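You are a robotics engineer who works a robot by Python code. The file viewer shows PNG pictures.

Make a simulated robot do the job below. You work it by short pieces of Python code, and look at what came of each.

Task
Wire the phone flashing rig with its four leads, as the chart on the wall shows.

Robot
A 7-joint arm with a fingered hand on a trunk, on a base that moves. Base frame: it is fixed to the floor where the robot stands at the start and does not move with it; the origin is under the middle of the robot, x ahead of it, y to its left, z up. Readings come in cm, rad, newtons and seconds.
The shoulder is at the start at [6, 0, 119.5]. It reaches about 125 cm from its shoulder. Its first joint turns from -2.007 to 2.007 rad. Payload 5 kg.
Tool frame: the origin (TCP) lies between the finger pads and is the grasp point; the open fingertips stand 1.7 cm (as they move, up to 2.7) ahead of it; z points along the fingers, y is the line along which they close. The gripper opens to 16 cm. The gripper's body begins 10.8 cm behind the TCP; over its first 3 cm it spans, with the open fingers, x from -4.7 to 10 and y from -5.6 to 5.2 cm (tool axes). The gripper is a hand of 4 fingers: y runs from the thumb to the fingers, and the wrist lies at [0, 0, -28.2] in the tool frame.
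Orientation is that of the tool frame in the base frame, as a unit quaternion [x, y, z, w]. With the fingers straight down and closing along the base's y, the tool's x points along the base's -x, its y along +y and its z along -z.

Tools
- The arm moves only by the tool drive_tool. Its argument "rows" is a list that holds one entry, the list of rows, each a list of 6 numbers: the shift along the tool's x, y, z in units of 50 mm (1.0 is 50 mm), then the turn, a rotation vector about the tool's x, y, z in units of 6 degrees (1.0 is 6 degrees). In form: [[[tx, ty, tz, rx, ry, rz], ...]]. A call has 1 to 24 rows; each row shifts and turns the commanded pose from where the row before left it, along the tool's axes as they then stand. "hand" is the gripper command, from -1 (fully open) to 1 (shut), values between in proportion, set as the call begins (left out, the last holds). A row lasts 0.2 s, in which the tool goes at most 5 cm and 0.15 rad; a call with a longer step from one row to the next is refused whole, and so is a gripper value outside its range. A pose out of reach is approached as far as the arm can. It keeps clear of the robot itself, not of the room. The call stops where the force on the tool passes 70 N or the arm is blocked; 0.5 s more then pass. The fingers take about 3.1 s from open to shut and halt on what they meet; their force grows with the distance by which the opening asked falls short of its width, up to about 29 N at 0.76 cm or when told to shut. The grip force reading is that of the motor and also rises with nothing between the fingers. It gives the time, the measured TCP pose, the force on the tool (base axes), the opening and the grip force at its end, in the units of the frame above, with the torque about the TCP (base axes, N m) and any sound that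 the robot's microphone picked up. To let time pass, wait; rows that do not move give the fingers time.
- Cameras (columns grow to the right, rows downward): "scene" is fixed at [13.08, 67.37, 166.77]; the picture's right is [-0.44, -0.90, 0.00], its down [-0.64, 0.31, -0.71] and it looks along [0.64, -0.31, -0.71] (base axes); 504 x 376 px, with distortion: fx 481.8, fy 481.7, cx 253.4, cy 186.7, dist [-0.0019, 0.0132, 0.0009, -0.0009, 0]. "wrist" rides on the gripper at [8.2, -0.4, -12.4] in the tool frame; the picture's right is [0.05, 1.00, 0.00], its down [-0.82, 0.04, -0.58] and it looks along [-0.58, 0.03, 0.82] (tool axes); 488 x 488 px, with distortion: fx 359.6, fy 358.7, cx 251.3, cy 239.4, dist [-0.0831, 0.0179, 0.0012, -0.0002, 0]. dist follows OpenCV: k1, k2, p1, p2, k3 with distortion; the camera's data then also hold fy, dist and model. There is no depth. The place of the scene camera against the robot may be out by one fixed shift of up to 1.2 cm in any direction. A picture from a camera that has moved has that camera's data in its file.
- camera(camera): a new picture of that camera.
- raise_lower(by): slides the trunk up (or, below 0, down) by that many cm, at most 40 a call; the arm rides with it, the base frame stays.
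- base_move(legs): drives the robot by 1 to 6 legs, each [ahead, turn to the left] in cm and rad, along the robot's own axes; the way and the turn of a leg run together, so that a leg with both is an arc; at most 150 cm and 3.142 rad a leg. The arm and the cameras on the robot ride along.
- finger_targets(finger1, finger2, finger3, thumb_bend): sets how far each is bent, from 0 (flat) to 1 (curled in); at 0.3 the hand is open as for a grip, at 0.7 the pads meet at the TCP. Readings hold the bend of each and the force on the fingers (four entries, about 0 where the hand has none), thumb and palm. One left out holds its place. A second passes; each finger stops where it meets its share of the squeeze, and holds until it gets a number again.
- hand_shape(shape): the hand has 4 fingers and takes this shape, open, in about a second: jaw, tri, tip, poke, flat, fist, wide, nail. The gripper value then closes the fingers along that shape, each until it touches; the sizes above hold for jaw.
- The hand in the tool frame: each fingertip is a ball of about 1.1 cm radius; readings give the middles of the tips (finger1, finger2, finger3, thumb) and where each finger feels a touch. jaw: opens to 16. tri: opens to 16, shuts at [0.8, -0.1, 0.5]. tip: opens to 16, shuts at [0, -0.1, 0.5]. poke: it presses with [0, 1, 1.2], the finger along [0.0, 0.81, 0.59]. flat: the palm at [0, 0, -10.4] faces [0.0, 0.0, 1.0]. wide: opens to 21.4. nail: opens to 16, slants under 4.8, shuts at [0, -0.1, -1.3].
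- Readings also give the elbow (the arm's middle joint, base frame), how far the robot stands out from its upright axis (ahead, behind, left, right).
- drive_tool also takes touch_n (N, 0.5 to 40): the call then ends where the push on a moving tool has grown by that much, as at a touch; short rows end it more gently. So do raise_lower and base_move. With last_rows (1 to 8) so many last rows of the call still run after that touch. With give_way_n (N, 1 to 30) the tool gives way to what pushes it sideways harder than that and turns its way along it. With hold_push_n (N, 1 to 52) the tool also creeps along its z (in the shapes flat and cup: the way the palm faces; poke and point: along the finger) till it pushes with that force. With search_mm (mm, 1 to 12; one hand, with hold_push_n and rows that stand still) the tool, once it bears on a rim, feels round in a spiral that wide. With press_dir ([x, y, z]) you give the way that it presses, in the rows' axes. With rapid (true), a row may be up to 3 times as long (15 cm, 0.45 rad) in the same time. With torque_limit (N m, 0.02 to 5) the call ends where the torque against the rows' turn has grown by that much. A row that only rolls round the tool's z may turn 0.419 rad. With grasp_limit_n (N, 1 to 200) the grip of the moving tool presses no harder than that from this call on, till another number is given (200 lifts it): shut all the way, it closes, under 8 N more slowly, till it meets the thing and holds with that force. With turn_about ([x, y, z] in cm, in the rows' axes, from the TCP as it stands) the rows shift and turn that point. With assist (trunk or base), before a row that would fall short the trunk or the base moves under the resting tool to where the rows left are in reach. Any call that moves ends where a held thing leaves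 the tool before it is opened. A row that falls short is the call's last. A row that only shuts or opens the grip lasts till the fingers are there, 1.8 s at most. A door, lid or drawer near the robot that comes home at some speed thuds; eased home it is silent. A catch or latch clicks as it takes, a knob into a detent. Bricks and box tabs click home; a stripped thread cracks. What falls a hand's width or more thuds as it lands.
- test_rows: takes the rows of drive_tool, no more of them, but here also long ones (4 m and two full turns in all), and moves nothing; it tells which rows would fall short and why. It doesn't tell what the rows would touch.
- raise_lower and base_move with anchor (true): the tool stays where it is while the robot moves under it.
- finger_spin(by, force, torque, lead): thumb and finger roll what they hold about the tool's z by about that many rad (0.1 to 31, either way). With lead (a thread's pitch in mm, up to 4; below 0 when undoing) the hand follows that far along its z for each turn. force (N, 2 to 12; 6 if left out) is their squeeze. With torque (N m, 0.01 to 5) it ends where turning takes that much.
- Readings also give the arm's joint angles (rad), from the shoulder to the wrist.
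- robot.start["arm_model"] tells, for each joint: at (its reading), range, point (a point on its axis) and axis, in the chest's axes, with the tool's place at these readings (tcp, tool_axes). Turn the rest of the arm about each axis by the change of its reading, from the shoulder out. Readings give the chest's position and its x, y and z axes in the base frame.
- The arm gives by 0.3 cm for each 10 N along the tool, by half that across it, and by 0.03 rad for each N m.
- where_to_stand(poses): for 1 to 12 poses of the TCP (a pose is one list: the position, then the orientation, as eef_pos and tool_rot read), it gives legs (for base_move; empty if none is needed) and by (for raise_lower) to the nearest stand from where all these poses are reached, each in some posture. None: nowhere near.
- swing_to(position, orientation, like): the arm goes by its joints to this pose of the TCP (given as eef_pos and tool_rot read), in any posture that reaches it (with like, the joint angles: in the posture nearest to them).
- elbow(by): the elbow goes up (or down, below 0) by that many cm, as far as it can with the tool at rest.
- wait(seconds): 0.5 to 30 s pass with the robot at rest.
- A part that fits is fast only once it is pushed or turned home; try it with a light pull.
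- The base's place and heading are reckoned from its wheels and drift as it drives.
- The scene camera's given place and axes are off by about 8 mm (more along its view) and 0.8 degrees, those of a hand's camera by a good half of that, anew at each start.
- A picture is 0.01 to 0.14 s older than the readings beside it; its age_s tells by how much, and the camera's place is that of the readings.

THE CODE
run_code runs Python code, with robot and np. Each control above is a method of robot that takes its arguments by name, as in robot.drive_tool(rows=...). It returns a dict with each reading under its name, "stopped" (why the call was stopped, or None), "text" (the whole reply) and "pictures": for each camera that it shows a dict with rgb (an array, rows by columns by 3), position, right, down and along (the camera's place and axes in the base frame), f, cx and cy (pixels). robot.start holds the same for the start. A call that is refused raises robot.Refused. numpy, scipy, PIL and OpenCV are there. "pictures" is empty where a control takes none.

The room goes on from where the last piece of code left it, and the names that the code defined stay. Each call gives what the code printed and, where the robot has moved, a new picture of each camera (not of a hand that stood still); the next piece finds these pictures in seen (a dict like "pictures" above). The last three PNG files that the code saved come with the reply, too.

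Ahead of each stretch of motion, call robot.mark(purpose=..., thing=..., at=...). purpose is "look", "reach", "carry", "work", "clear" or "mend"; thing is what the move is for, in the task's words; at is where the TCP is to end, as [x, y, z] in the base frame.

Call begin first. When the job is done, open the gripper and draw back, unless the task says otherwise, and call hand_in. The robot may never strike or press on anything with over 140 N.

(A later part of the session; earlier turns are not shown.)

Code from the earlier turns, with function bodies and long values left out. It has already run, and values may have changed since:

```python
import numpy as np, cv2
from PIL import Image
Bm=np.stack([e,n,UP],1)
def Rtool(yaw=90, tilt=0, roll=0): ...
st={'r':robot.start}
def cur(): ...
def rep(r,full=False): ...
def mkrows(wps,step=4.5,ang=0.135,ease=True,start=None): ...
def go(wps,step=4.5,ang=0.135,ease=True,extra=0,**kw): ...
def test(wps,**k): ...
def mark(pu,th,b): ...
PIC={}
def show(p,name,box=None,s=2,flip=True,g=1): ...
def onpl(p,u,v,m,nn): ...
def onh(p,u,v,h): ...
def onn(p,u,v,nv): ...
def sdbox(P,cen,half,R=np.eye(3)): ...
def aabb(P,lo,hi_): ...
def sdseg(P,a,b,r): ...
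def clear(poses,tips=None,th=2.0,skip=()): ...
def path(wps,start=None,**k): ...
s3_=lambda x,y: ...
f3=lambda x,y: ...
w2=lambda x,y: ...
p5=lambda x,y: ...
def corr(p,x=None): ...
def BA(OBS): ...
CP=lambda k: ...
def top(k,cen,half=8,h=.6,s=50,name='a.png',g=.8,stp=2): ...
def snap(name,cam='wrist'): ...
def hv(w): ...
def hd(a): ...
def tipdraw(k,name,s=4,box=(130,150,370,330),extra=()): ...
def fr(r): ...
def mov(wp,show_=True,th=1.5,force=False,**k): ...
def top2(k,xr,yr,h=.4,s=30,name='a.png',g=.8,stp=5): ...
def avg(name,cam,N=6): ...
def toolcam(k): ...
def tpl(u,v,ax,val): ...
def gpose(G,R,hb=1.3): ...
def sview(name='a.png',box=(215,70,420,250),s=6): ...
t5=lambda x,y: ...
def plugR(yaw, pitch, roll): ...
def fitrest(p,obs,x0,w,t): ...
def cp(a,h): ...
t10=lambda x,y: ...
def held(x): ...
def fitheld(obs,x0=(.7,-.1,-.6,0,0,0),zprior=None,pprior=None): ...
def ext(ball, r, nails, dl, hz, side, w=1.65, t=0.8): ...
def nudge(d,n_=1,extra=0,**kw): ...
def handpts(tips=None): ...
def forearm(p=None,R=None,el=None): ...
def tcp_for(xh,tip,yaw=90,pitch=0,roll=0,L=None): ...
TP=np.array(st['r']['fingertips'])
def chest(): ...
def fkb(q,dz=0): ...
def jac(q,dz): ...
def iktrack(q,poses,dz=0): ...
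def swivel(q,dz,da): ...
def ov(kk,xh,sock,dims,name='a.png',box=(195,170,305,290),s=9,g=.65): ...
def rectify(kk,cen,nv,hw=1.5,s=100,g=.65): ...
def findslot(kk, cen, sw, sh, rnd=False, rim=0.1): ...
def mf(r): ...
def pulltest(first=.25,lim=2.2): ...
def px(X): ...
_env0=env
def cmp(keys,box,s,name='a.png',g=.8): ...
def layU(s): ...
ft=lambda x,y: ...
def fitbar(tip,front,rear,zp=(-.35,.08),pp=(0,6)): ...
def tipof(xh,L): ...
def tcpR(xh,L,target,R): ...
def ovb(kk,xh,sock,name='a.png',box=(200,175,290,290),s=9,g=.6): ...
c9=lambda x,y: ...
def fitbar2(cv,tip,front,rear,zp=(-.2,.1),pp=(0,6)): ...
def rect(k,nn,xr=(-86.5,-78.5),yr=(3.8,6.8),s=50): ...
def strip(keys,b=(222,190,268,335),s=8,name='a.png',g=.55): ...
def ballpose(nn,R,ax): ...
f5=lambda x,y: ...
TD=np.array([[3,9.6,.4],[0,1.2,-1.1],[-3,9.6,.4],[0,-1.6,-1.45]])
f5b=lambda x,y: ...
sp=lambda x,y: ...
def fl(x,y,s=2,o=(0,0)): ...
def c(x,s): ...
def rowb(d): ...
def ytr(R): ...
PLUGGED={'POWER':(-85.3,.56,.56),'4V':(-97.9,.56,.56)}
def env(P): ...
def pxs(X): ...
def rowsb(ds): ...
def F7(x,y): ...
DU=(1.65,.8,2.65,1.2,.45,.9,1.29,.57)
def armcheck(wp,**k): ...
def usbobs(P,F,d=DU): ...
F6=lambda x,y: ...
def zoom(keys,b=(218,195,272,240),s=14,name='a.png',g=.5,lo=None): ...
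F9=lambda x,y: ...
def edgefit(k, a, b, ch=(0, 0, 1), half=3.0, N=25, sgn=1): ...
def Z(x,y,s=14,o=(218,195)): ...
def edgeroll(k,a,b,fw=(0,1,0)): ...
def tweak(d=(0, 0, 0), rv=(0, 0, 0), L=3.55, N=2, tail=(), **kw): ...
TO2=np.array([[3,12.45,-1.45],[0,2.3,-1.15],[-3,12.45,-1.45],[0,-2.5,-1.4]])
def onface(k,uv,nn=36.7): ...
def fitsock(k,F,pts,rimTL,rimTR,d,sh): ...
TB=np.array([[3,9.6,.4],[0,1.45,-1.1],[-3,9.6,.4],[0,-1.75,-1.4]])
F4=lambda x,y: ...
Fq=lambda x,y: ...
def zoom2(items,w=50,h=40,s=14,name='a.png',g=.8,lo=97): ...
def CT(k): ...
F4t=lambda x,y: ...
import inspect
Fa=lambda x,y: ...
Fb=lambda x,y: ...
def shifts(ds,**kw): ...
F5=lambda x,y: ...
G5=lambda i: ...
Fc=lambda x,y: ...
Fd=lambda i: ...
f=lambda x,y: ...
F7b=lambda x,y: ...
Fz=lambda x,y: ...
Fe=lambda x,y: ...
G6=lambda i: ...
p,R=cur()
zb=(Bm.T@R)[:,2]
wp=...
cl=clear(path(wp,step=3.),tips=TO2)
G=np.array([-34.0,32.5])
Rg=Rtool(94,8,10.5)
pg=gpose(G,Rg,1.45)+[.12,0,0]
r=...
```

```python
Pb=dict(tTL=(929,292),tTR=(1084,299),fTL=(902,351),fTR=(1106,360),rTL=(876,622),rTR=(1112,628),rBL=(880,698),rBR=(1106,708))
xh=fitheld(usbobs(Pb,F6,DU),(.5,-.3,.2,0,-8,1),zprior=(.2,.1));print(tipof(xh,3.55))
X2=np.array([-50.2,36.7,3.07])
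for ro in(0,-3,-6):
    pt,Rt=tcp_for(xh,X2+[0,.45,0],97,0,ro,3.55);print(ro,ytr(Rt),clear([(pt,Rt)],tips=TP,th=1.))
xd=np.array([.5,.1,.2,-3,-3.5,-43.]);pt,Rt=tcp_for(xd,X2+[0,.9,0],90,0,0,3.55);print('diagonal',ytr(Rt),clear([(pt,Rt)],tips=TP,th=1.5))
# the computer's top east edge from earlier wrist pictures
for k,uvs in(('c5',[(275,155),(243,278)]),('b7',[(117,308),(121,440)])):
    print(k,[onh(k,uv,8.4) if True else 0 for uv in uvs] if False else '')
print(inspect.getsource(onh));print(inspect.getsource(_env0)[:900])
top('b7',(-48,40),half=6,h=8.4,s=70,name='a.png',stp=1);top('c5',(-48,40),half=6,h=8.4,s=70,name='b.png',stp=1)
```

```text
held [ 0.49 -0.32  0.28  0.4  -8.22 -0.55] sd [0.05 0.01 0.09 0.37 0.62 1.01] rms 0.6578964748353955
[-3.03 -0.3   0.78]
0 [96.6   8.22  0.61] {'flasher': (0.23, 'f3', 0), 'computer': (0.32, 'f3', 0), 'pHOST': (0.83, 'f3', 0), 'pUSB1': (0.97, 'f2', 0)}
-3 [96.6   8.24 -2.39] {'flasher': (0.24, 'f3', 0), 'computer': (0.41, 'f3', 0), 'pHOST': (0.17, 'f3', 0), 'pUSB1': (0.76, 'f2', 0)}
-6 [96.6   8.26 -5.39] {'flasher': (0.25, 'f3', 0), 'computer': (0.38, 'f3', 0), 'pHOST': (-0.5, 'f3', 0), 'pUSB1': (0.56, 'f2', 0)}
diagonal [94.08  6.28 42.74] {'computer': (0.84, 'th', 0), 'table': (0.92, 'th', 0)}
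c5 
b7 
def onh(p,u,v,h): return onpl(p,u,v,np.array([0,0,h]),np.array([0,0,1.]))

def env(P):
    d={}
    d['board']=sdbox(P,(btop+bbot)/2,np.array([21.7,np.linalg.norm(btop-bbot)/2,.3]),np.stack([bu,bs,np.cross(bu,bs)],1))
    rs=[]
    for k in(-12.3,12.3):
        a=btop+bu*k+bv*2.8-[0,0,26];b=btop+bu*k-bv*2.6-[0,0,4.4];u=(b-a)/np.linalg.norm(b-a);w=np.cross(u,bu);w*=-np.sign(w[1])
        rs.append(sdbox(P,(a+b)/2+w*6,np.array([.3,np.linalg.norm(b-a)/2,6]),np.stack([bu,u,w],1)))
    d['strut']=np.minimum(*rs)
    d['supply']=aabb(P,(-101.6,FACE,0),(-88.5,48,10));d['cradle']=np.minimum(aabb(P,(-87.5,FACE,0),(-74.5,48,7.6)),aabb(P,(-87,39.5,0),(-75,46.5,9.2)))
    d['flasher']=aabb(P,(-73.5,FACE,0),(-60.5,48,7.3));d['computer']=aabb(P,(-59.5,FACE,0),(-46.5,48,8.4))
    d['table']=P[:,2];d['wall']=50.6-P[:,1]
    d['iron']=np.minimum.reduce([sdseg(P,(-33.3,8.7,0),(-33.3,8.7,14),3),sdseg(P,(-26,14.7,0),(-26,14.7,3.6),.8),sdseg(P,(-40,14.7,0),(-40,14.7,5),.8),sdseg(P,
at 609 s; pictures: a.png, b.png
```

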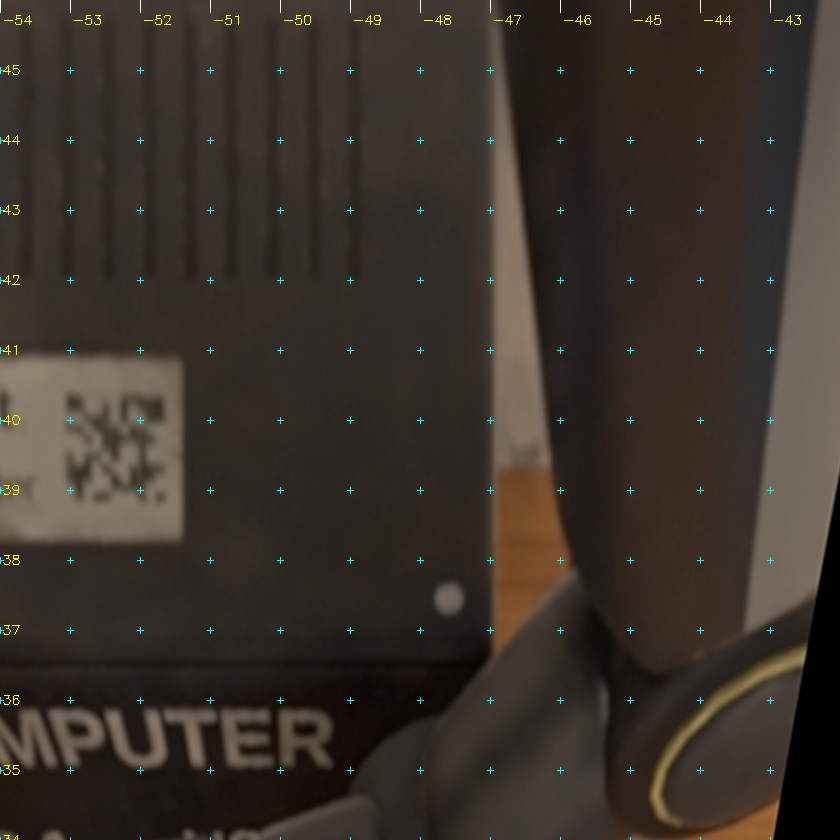

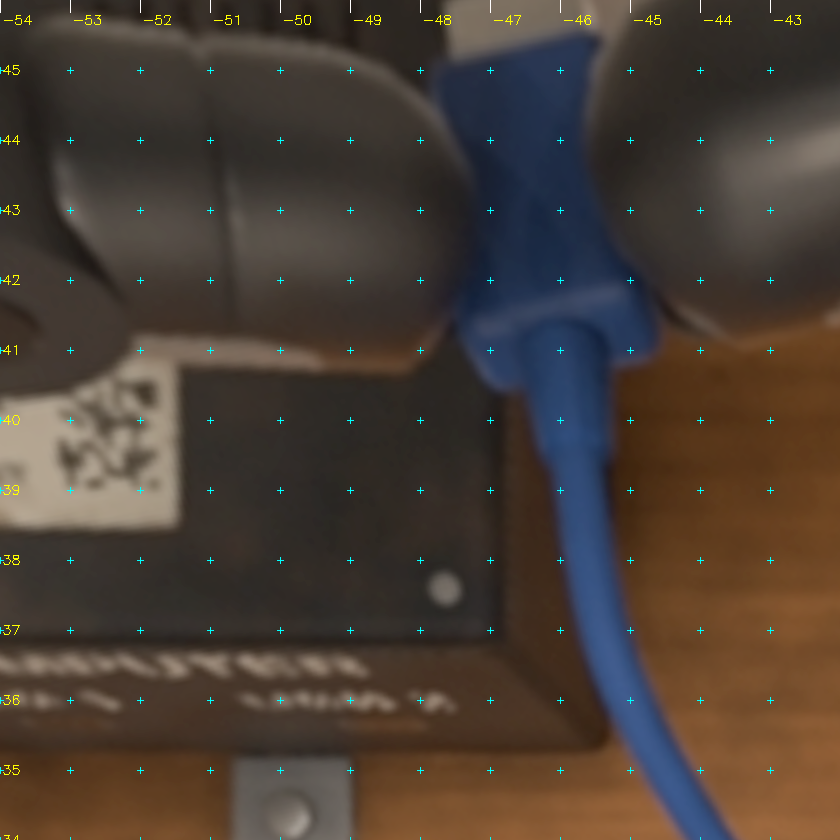

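```python
import inspect
print(rep.__doc__ if rep.__doc__ else '')
print(cur())
print(xh, X2, DU)
print({k:v for k,v in st['r'].items() if k not in ('pictures','text')})
```

```text
(array([-34.79,  32.5 ,   2.41]), array([[-0.64, -0.77, -0.05],
       [-0.76,  0.62,  0.22],
       [-0.13,  0.18, -0.97]]))
[ 0.49 -0.32  0.28  0.4  -8.22 -0.55] [-50.2   36.7    3.07] (1.65, 0.8, 2.65, 1.2, 0.45, 0.9, 1.29, 0.57)
{'stopped': None, 't': 608.7, 'eef_pos': [91.2, 20.0, 82.34], 'tool_rot': [-0.423, 0.899, 0.11, 0.022], 'contact_force': [0.3, -0.5, -0.3], 'mean force': [-0.24, 0.16, 0.01], 'torque': [-0.02, -0.01, 0.0], 'grip_width': 12.35, 'finger_force': 10.6, 'shape': 'fingers', 'bend': [0.09, 0.74, 0.1, 0.58], 'finger forces': [0.1, 10.4, 0.0, 0.1, 10.6, 0.0], 'fingertips': [[3.0, 11.62, -0.85], [0.01, 1.2, -1.24], [-2.96, 11.45, -0.81], [0.02, -1.88, -1.38]], 'touch': [None, [0.13, 0.46, -0.27], None, [-0.05, -1.14, -0.24]], 'joint angles': [0.651, 1.246, 1.007, 1.695, -1.049, 0.852, -1.571], 'elbow': [68.17, -17.31, 133.71], 'trunk travel left (down, up)': [-55.5, 43.5], 'robot x, y, heading': [18.38, 1.3, 0.157], 'stands out': [82.3, 31.0, 35.0, 35.9], 'chest position': [18.31, 1.43, 119.95], 'chest axes': [[0.9882, 0.1529, -0.0001], [-0.1529, 0.9882, 0.0], [0.0001, 0.0, 1.0]]}
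at 609 s; pictures: none, as the robot has not moved
```

```python
avg('s_now','scene');avg('w_now','wrist')
print(TP,TD,TO2,TB)
print(PLUGGED)
Image.fromarray(PIC['s_now']['rgb']).resize((1512,1128),Image.LANCZOS).save('a.png')
Image.fromarray(PIC['w_now']['rgb'][::-1,::-1]).resize((1220,1220),Image.LANCZOS).save('b.png')
```

```text
[[ 3.   12.3  -1.4 ]
 [ 0.04  1.44 -1.04]
 [-3.   12.3  -1.4 ]
 [-0.04 -1.7  -1.53]] [[ 3.    9.6   0.4 ]
 [ 0.    1.2  -1.1 ]
 [-3.    9.6   0.4 ]
 [ 0.   -1.6  -1.45]] [[ 3.   12.45 -1.45]
 [ 0.    2.3  -1.15]
 [-3.   12.45 -1.45]
 [ 0.   -2.5  -1.4 ]] [[ 3.    9.6   0.4 ]
 [ 0.    1.45 -1.1 ]
 [-3.    9.6   0.4 ]
 [ 0.   -1.75 -1.4 ]]
{'POWER': (-85.3, 0.56, 0.56), '4V': (-97.9, 0.56, 0.56), 'USB': (-81.1, 0.83, 0.4), 'DATA': (-76.9, 0.68, 0.58), 'PHONE': (-71.25, 0.68, 0.58), 'HOST': (-62.85, 0.83, 0.4), 'USB1': (-55.88, 0.83, 0.4)}
at 609 s; pictures: a.png, b.png
```

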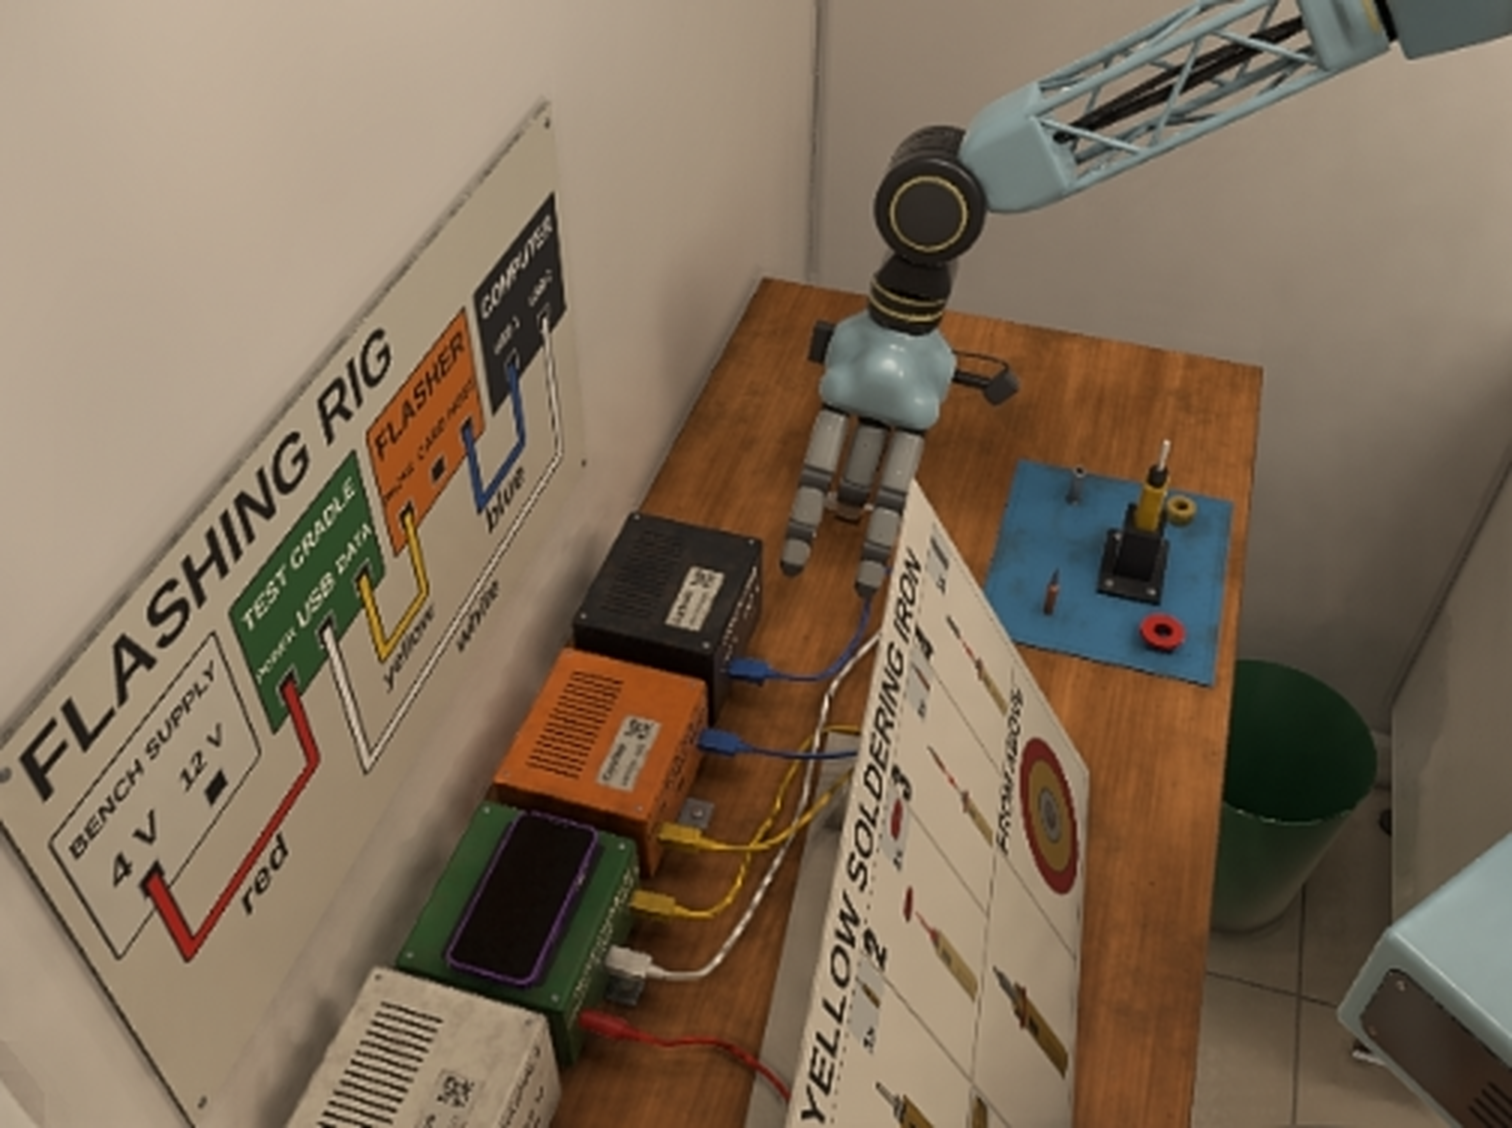

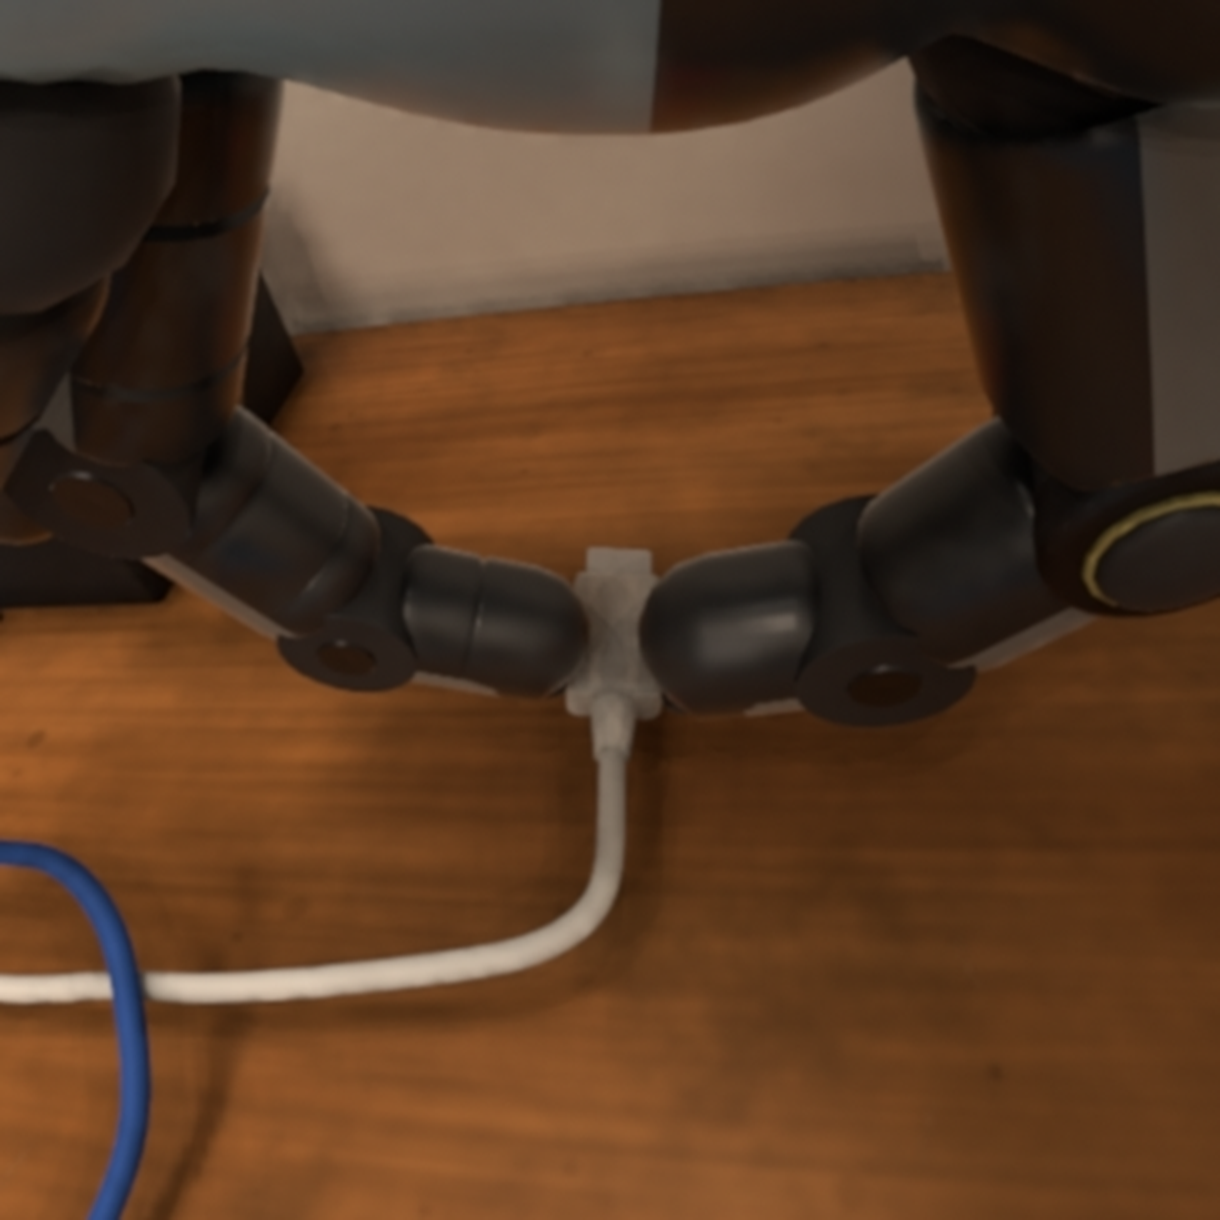

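```python
mark('carry','white lead plug to COMPUTER USB 2',(-50.0,33.0,3.3))
r=rep(robot.drive_tool(rows=[[[0.]*6]*4],grasp_limit_n=15))
print(r['shape'],r['bend'],r['finger forces'],r['fingertips'],r['touch'])
avg('w_n2','wrist')
strip(['w_now','w_n2'],(190,190,300,335),7,'a.png',.7)
```

```text
t 609.6 stop None tcp [-34.79  32.5    2.4 ] z [-0.19  0.12 -0.97] x [ 0.04 -0.99 -0.13] F [0.25 1.05 0.5 ] w 13.36 gf 10.5
fingers [0.0, 0.74, 0.04, 0.58] [0.0, 10.4, 0.0, 0.1, 10.6, 0.1] [[3.01, 12.54, -1.63], [0.01, 1.2, -1.24], [-3.01, 11.98, -1.12], [0.02, -1.88, -1.38]] [None, [0.06, 0.49, -0.25], None, [0.0, -1.13, -0.2]]
at 610 s; pictures: scene, wrist, a.png
```

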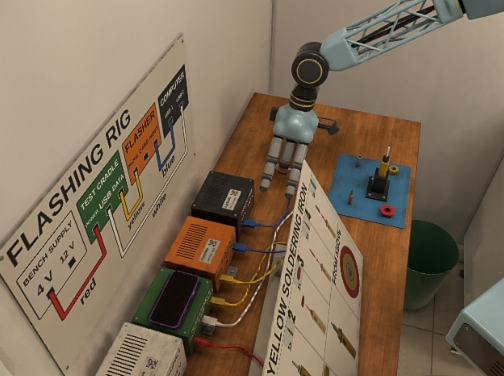

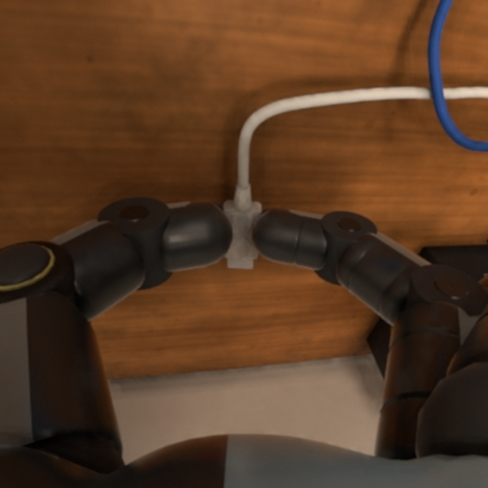

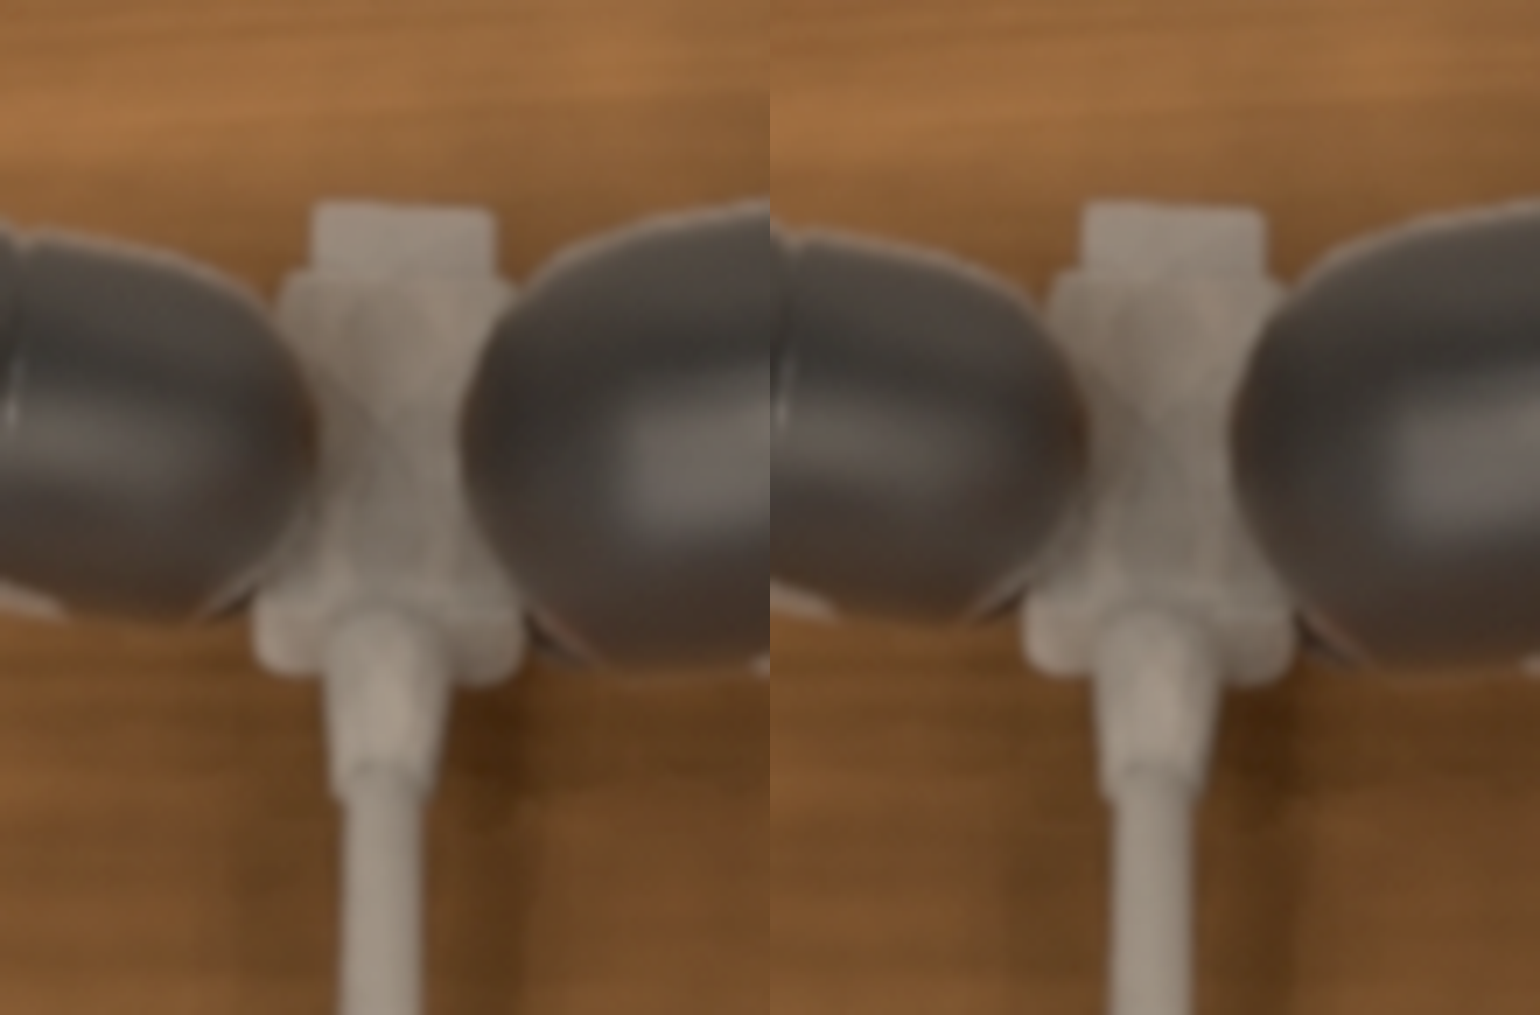

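```python
ks=list(PIC.keys())
print(len(ks))
for k in ks[-75:]:
    p=PIC[k]
    if 'tcp' in p and p['rgb'].shape[0]==488:
        print(k,np.round(p['tcp'][0],2),np.round(ytr(p['tcp'][1]),1))
```

```text
259
y50 [-62.    33.02   4.78] [96.9 -2.   4.5]
y51 [-61.93  32.81   4.84] [96.9 -1.9  4.6]
y52 [-61.93  32.81   4.83] [96.9 -1.9  4.6]
y53 [-61.93  32.81   4.83] [96.9 -1.9  4.6]
y54 [-71.53  32.56   5.02] [96.   0.1  5.1]
ph0 [-71.53  32.56   5.02] [96.   0.1  5.1]
ph1 [-71.16  32.98   3.03] [96.6  9.1  2.8]
ph2 [-71.35  33.49   2.94] [96.7  9.4  2. ]
ph3 [-71.13  33.89   2.85] [97.1  9.5  1.4]
ph4 [-71.34  33.83   3.2 ] [96.6  9.2  1.4]
ph5 [-71.25  33.96   3.2 ] [97.   9.2  1.4]
ph6 [-71.22  34.     3.17] [97.   9.3  1.4]
ph7 [-71.27  34.3    3.21] [97.2  9.3  1.5]
ph8 [-71.56  32.42   2.09] [95.6 -4.2 25.8]
ph9 [-71.39  32.25   1.81] [95.4 -4.2 25.8]
ph10 [-71.69  32.25   1.91] [95.3 -4.3 25.7]
ph11 [-71.85  32.89   1.86] [95.  -4.4 25.8]
ph12 [-72.07  32.56   2.03] [95.1 -4.4 25.8]
ph13 [-65.46  34.81  11.44] [95.8 -4.2 12.2]
b4_ [-16.66  23.16   0.02] [81.8  2.8  3. ]
b5_ [-16.79  23.3    0.12] [82.  11.6  3.1]
b6_ [-16.62  23.3    0.06] [82.1 11.6  3.1]
b9 [-55.99  32.32   0.68] [96.8 10.2 13.6]
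b10 [-55.93  32.36   0.43] [96.9 10.2 13.6]
b11 [-56.08  32.2    0.5 ] [96.9 10.2 13.2]
b12 [-56.78  32.96   0.39] [94.4  4.7  7.3]
b13 [-56.64  33.41   0.29] [97.8  5.7  9.2]
b14 [-56.8   33.72   0.47] [97.8  5.6  9.3]
b15 [-56.77  33.83   0.46] [97.8  5.8  9.1]
b16 [-56.78  33.73   0.31] [97.8  5.8  9.2]
b17 [-56.91  32.71   2.44] [97.8  5.8  9.1]
b18 [-56.9   32.71   2.44] [97.8  5.7  9.1]
b19 [-62.44  33.02   3.37] [95.9  8.3 37.8]
b20 [-62.94  33.42   3.14] [96.   7.9 42.4]
b21 [-62.9   33.89   2.89] [96.   7.9 42.4]
b22 [-63.07  33.81   3.07] [96.   7.9 42.4]
b23 [-63.12  34.47   2.96] [95.6  7.8 42.2]
b24 [-63.05  34.63   2.94] [96.2  8.1 39.9]
b25 [-63.05  34.63   2.94] [96.3  8.3 39.8]
b26 [-60.22  34.27   7.5 ] [94.9  4.1 34.9]
c1 [-15.45  28.06   2.82] [-2.7  8.   9. ]
c2 [-15.86  28.14   0.3 ] [-3.5  7.9  8.8]
c3 [-15.79  28.15   0.1 ] [-3.5  7.8  8.9]
c4 [-16.55  28.04   2.41] [-3.5  7.8  8.9]
c5 [-44.08  37.32  17.81] [99.7 -4.1  7.7]
c6 [-55.76  32.93   3.51] [94.7 10.1 11.1]
c7 [-55.85  33.12   3.5 ] [94.6 10.3 10.6]
c8 [-55.98  33.67   3.3 ] [94.6 10.3 10.6]
c9 [-55.96  33.89   3.17] [94.8 10.2 10.7]
c10 [-55.81  34.06   3.36] [97.6  9.5  6.3]
c11 [-55.64  34.26   3.36] [97.7  9.5  6.3]
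c12 [-55.63  34.25   3.4 ] [97.6  9.6  6.3]
c13 [-55.78  34.44   3.41] [98.   9.5  6.2]
c14 [-55.78  34.45   3.39] [98.2  9.6  6.2]
c15 [-55.78  32.67   1.71] [96.4  4.9 17. ]
c16 [-56.23  32.54   1.71] [96.   4.9 17.1]
c17 [-56.1   32.84   1.68] [96.2  5.  17.1]
c18 [-56.58  32.76   1.79] [93.5  4.9 17.3]
c19 [-56.44  32.93   1.67] [93.5  5.  17.4]
c20 [-56.47  32.89   1.88] [93.8  4.8 17.2]
c21 [-54.73  32.67   6.32] [94.7  2.8 14.6]
d1 [-34.24  32.93   2.61] [97.   7.9 10.2]
d2 [-34.26  32.47   0.36] [93.9  7.8 10.2]
d3 [-34.37  32.4    0.35] [93.9  7.8 10.2]
d4 [-34.79  32.5    2.41] [93.9  7.7 10.3]
w_now [-34.79  32.5    2.41] [93.9  7.7 10.3]
w_n2 [-34.79  32.5    2.4 ] [93.9  7.7 10.3]
at 610 s; pictures: none, as the robot has not moved
```

```python
strip(['c7','c9','c10','c11','c12','c13','c14'],(215,170,285,300),4,'a.png',.65)
strip(['b9','b11','b12','b13','b15','b16','b17'],(205,170,295,320),3,'b.png',.65)
strip(['b17','b19','b22','b23','c3','c4','d3','d4'],(205,180,285,320),3,'c.png',.65)
```

```text
at 610 s; pictures: a.png, b.png, c.png
```

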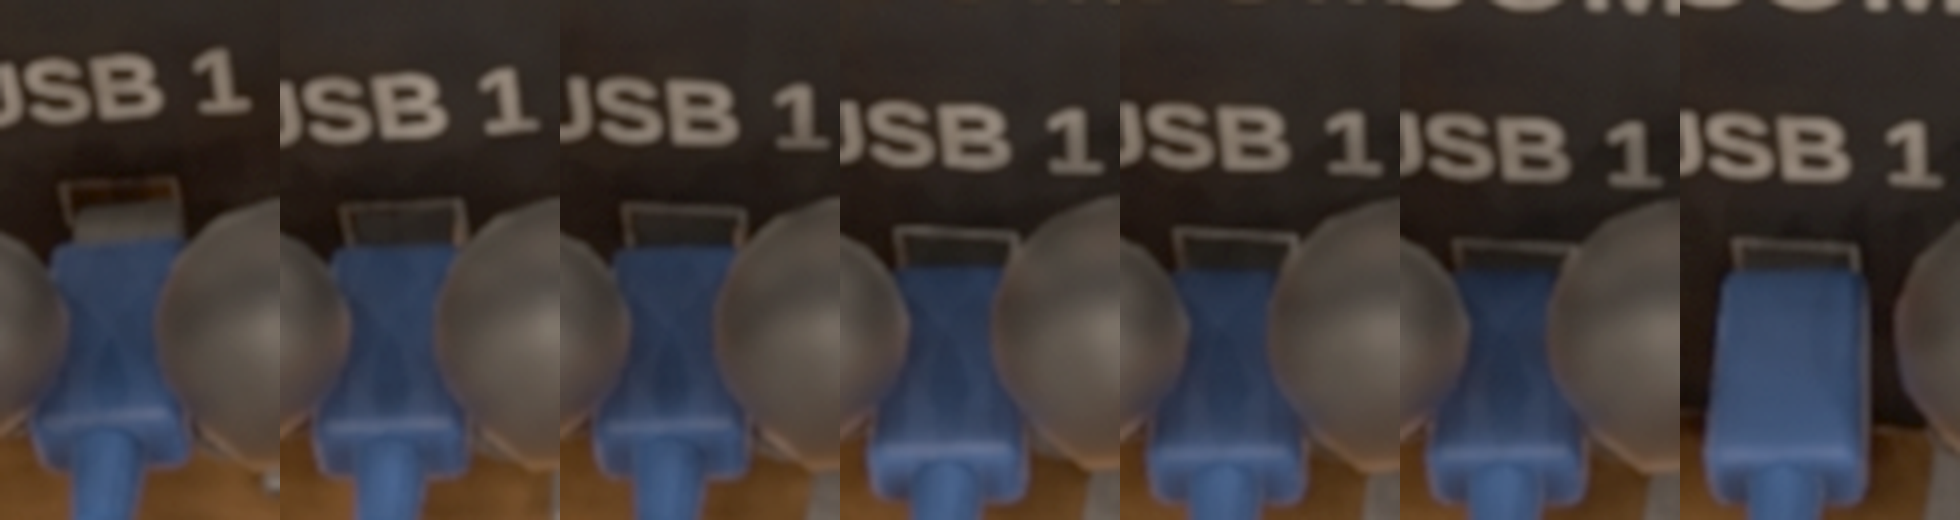

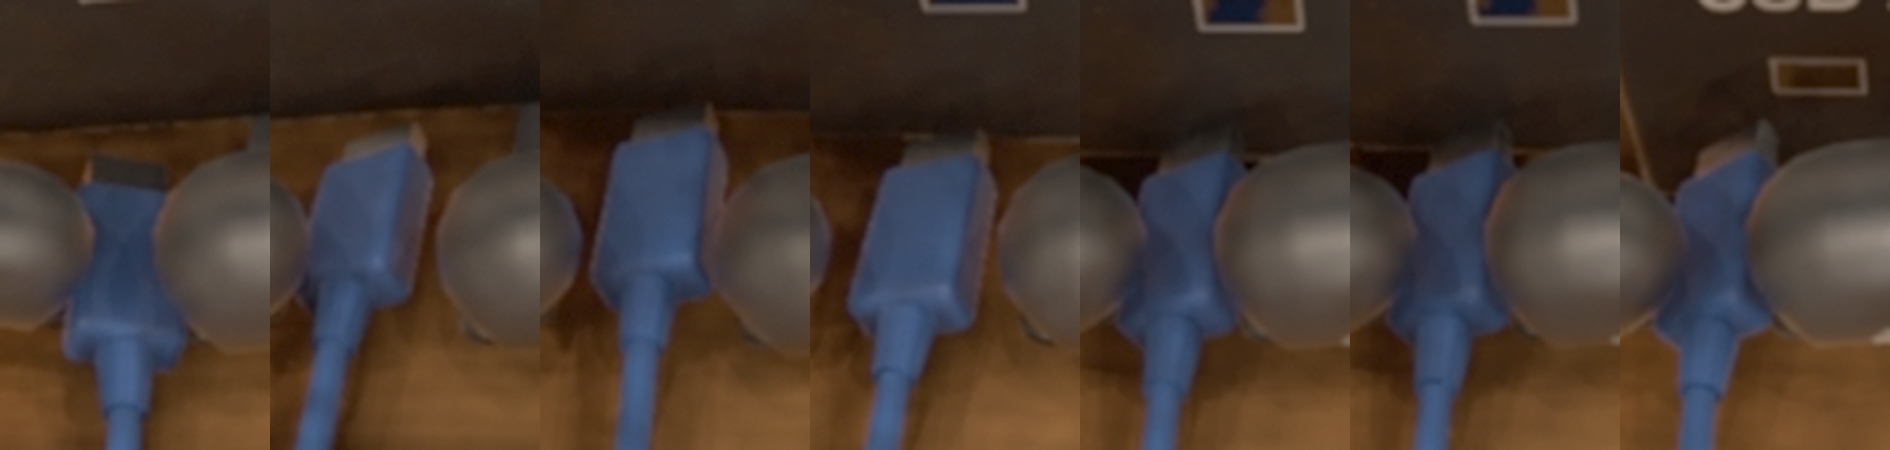

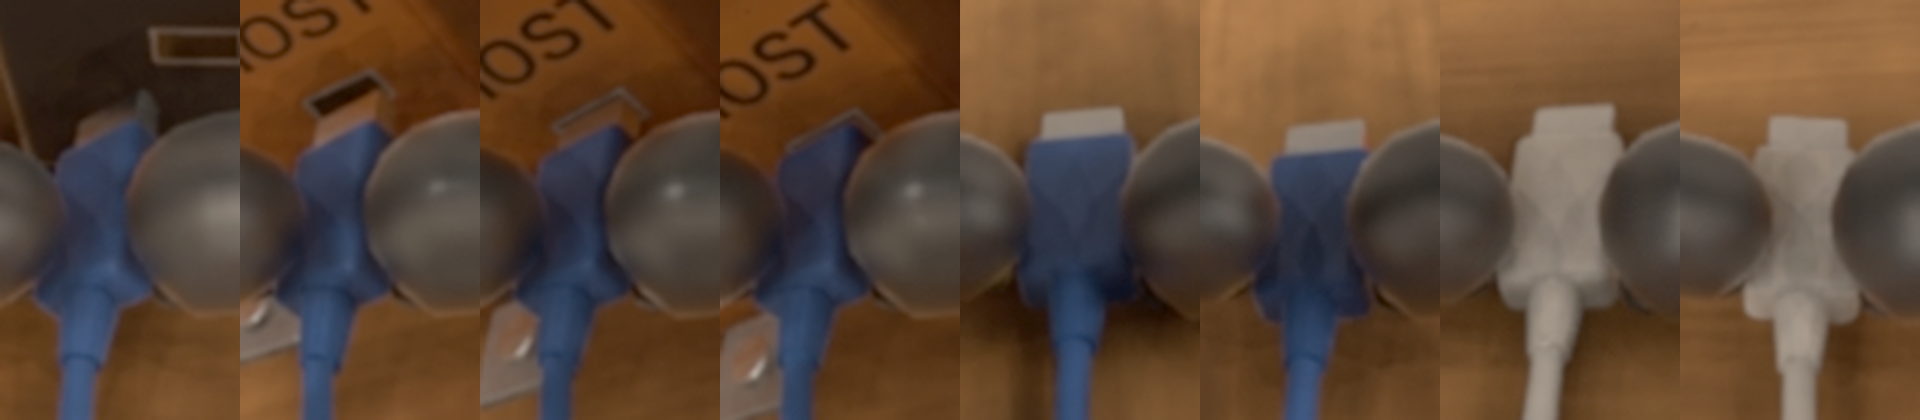

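```python
r=rep(robot.drive_tool(rows=[[[0.]*6]*4],hand=1,grasp_limit_n=24))
print(r['shape'],r['bend'],r['finger forces'],r['fingertips'],r['touch'])
avg('w_n3','wrist')
strip(['w_n2','w_n3'],(190,190,300,335),7,'a.png',.7)
```

```text
t 610.9 stop None tcp [-34.79  32.5    2.4 ] z [-0.19  0.12 -0.97] x [ 0.04 -0.99 -0.13] F [ 0.27 -0.29  0.  ] w 0.31 gf 23.9
nail [0.2, 0.74, 0.18, 0.59] [0.0, 20.9, 0.1, 0.0, 21.3, 0.0] [[3.05, 10.26, 0.08], [0.05, 1.21, -1.06], [-2.97, 10.38, 0.13], [0.05, -1.73, -1.3]] [None, [0.05, 0.54, -0.2], None, [0.0, -1.14, -0.1]]
at 611 s; pictures: scene, wrist, a.png
```

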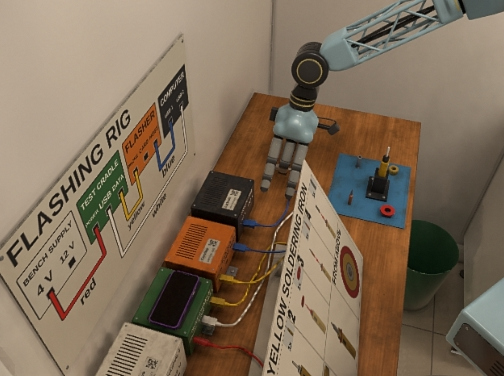

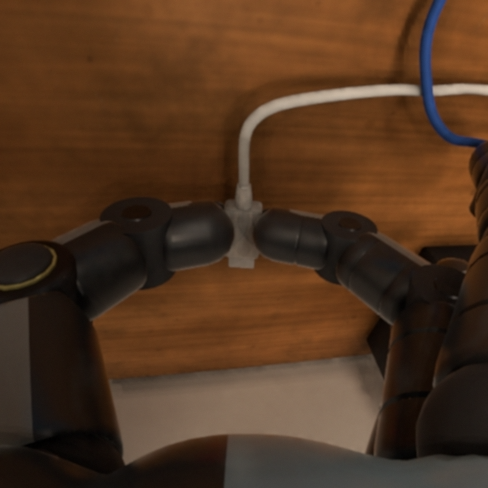

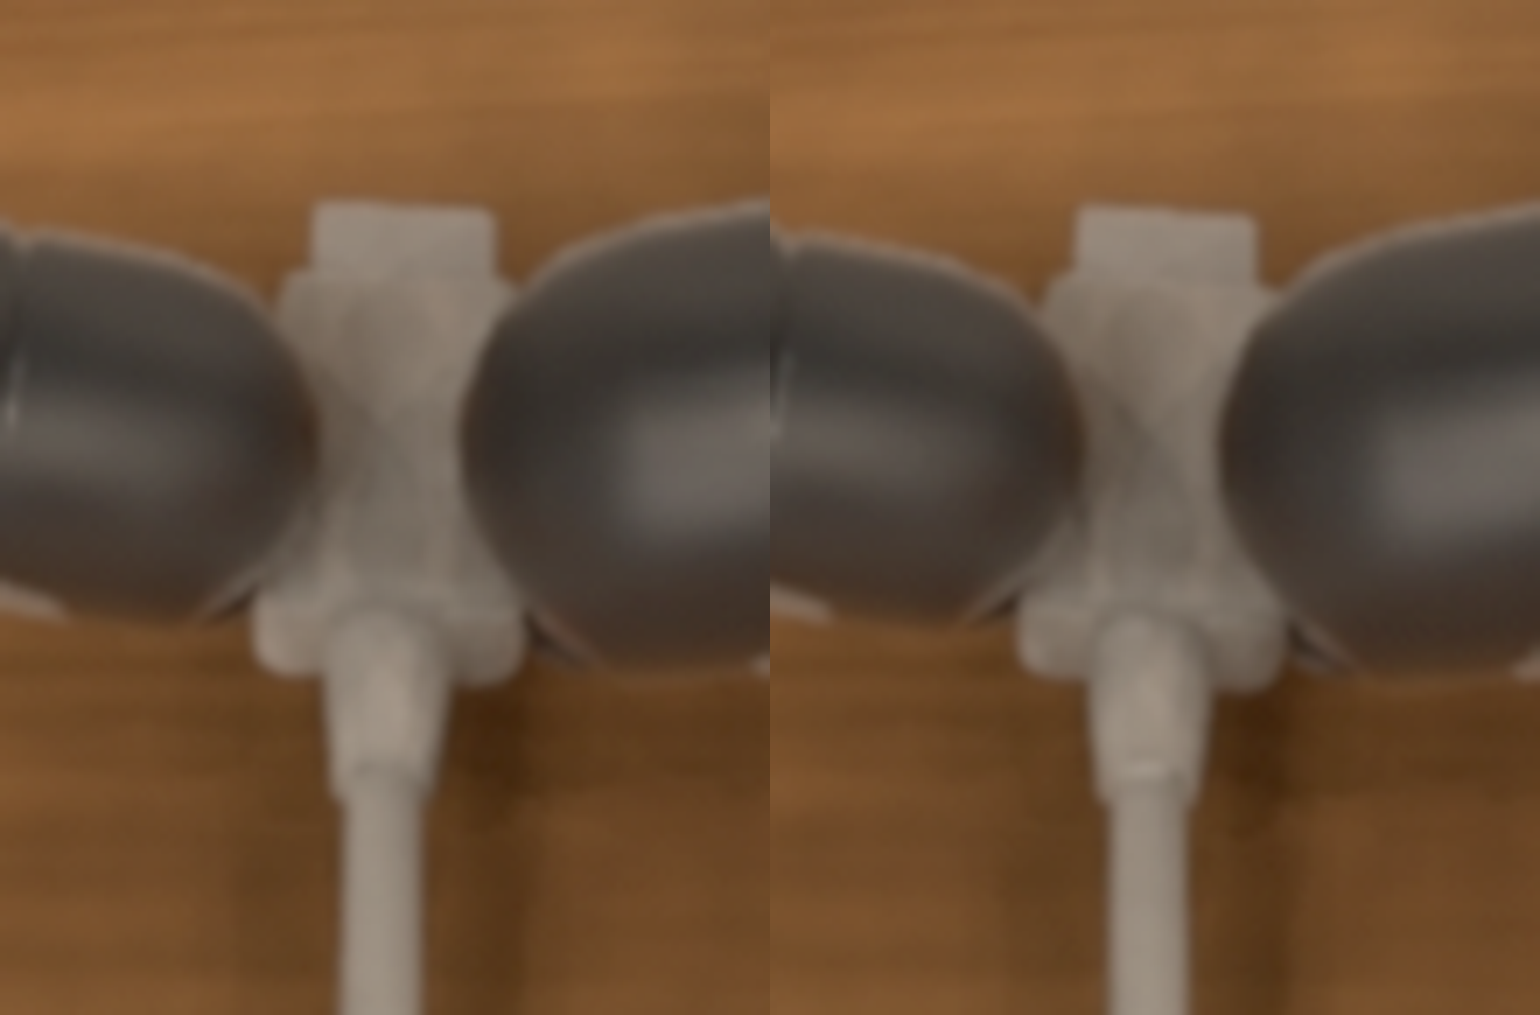

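```python
r=rep(robot.finger_targets(finger1=0,finger3=0))
print(r['shape'],r['bend'],r['finger forces'],r['fingertips'],r['touch'])
avg('w_n4','wrist',8)
print(F7(770,0),F7(1080,207))
strip(['w_n2','w_n4'],(190,190,300,335),7,'a.png',.7)
```

```text
t 611.9 stop None tcp [-34.79  32.5    2.4 ] z [-0.19  0.12 -0.97] x [ 0.04 -0.99 -0.13] F [-0.21 -0.06  0.4 ] w 12.95 gf 21.4
fingers [0.03, 0.74, 0.18, 0.59] [0.1, 21.0, 0.0, 0.0, 21.3, 0.0] [[2.99, 12.27, -1.31], [0.05, 1.21, -1.06], [-2.94, 10.27, 0.21], [0.05, -1.73, -1.3]] [None, [0.08, 0.5, -0.21], None, [0.09, -1.11, -0.21]]
(297.42857142857144, 297.42857142857144) (253.14285714285714, 267.8571428571429)
at 612 s; pictures: scene, wrist, a.png
```

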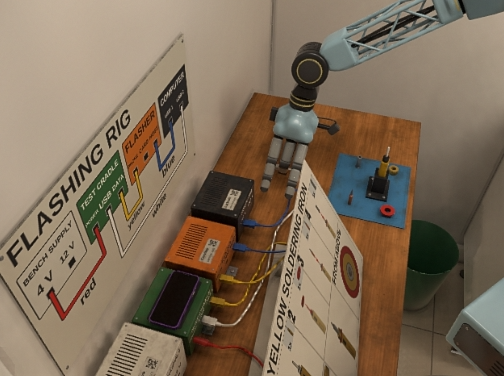

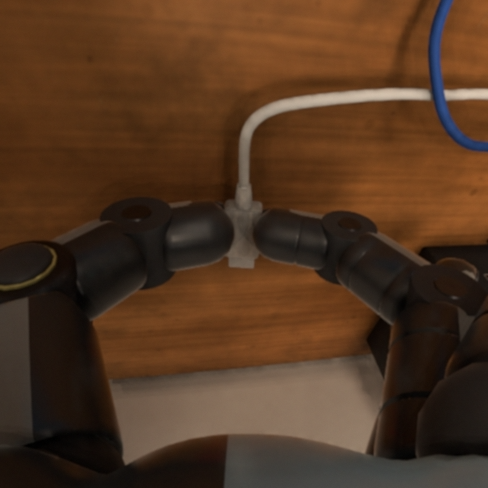

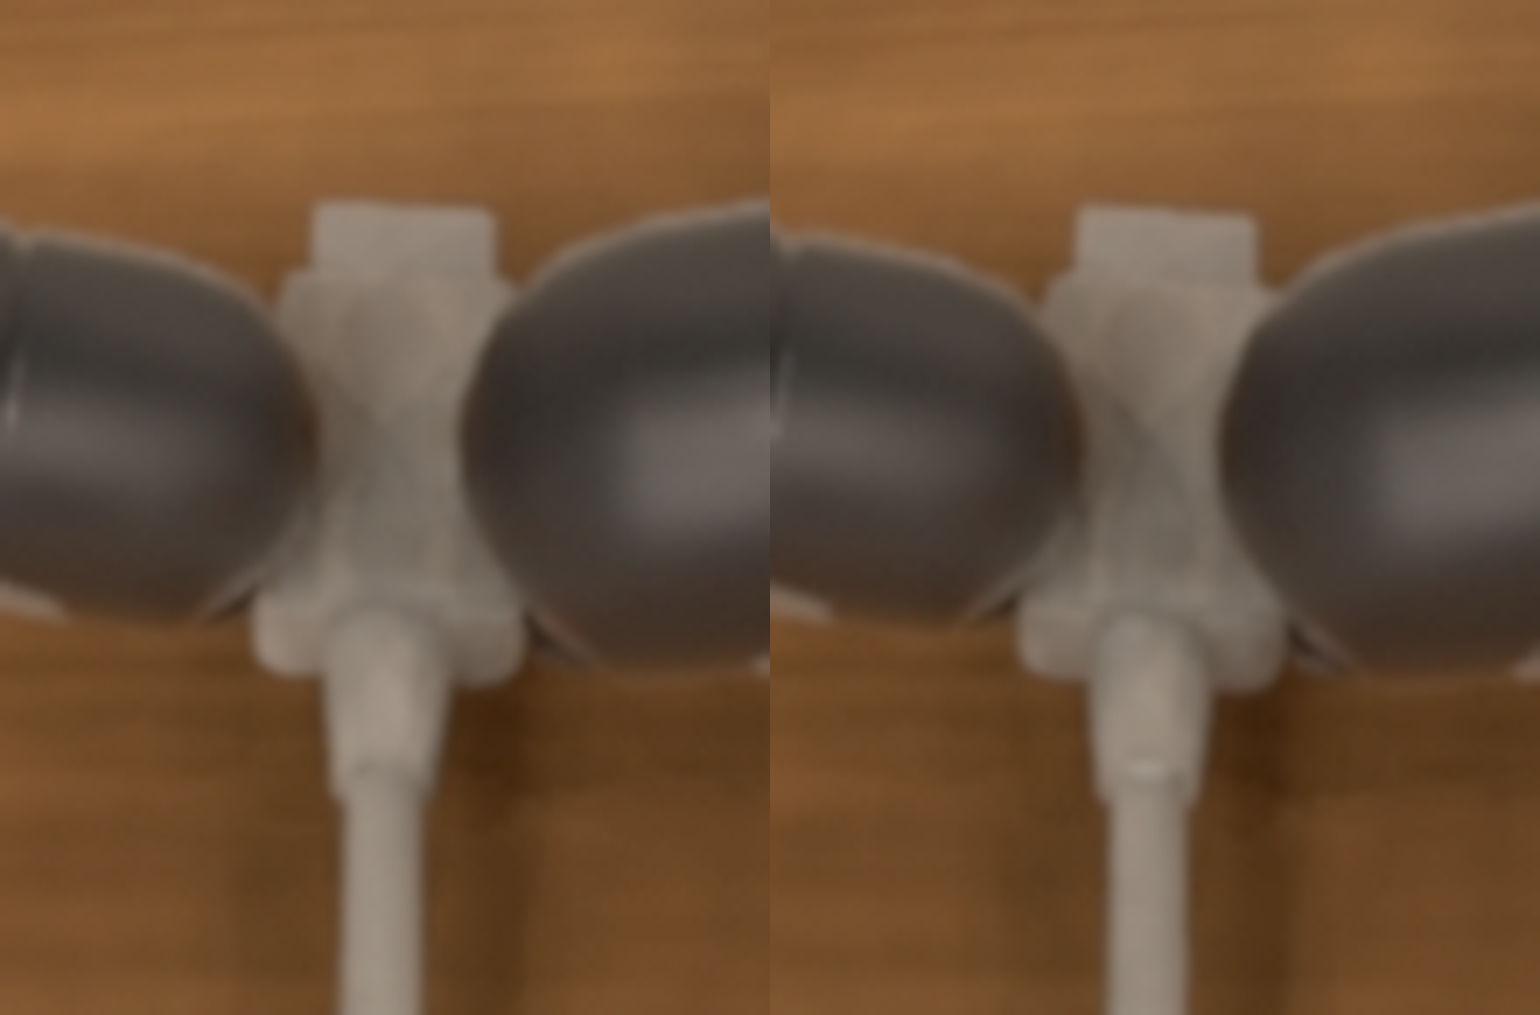

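```python
q=robot.camera(camera='wrist')
print({k:v for k,v in q.items() if k not in('pictures',)})
for k in ('w_n2','w_n4'):
    a,b,s_=edgefit(k,(236,218.8),(257,219.8),(0,0,1),3.,25,1);print(k,a,b,s_,np.degrees(np.arctan2(*(b-a)[::-1])))
    p,R=PIC[k]['tcp'];fw=(Bm.T@R)@held(xh)[1][:,0]
    print('roll in bench',edgeroll(k,a,b,fw),'hand',ytr(R))
```

```text
{'stopped': None, 'text': 'taken', 'taken': ''}
w_n2 [236.03 218.22] [257.02 219.43] 0.10598067158139379 3.3037308156696534
roll in bench -11.719662440636904 hand [93.9   7.75 10.32]
w_n4 [236.   218.88] [256.97 220.35] 0.08809523294769615 3.9911802358765356
roll in bench -12.642190113569534 hand [93.9   7.75 10.32]
at 612 s; pictures: none, as the robot has not moved
```

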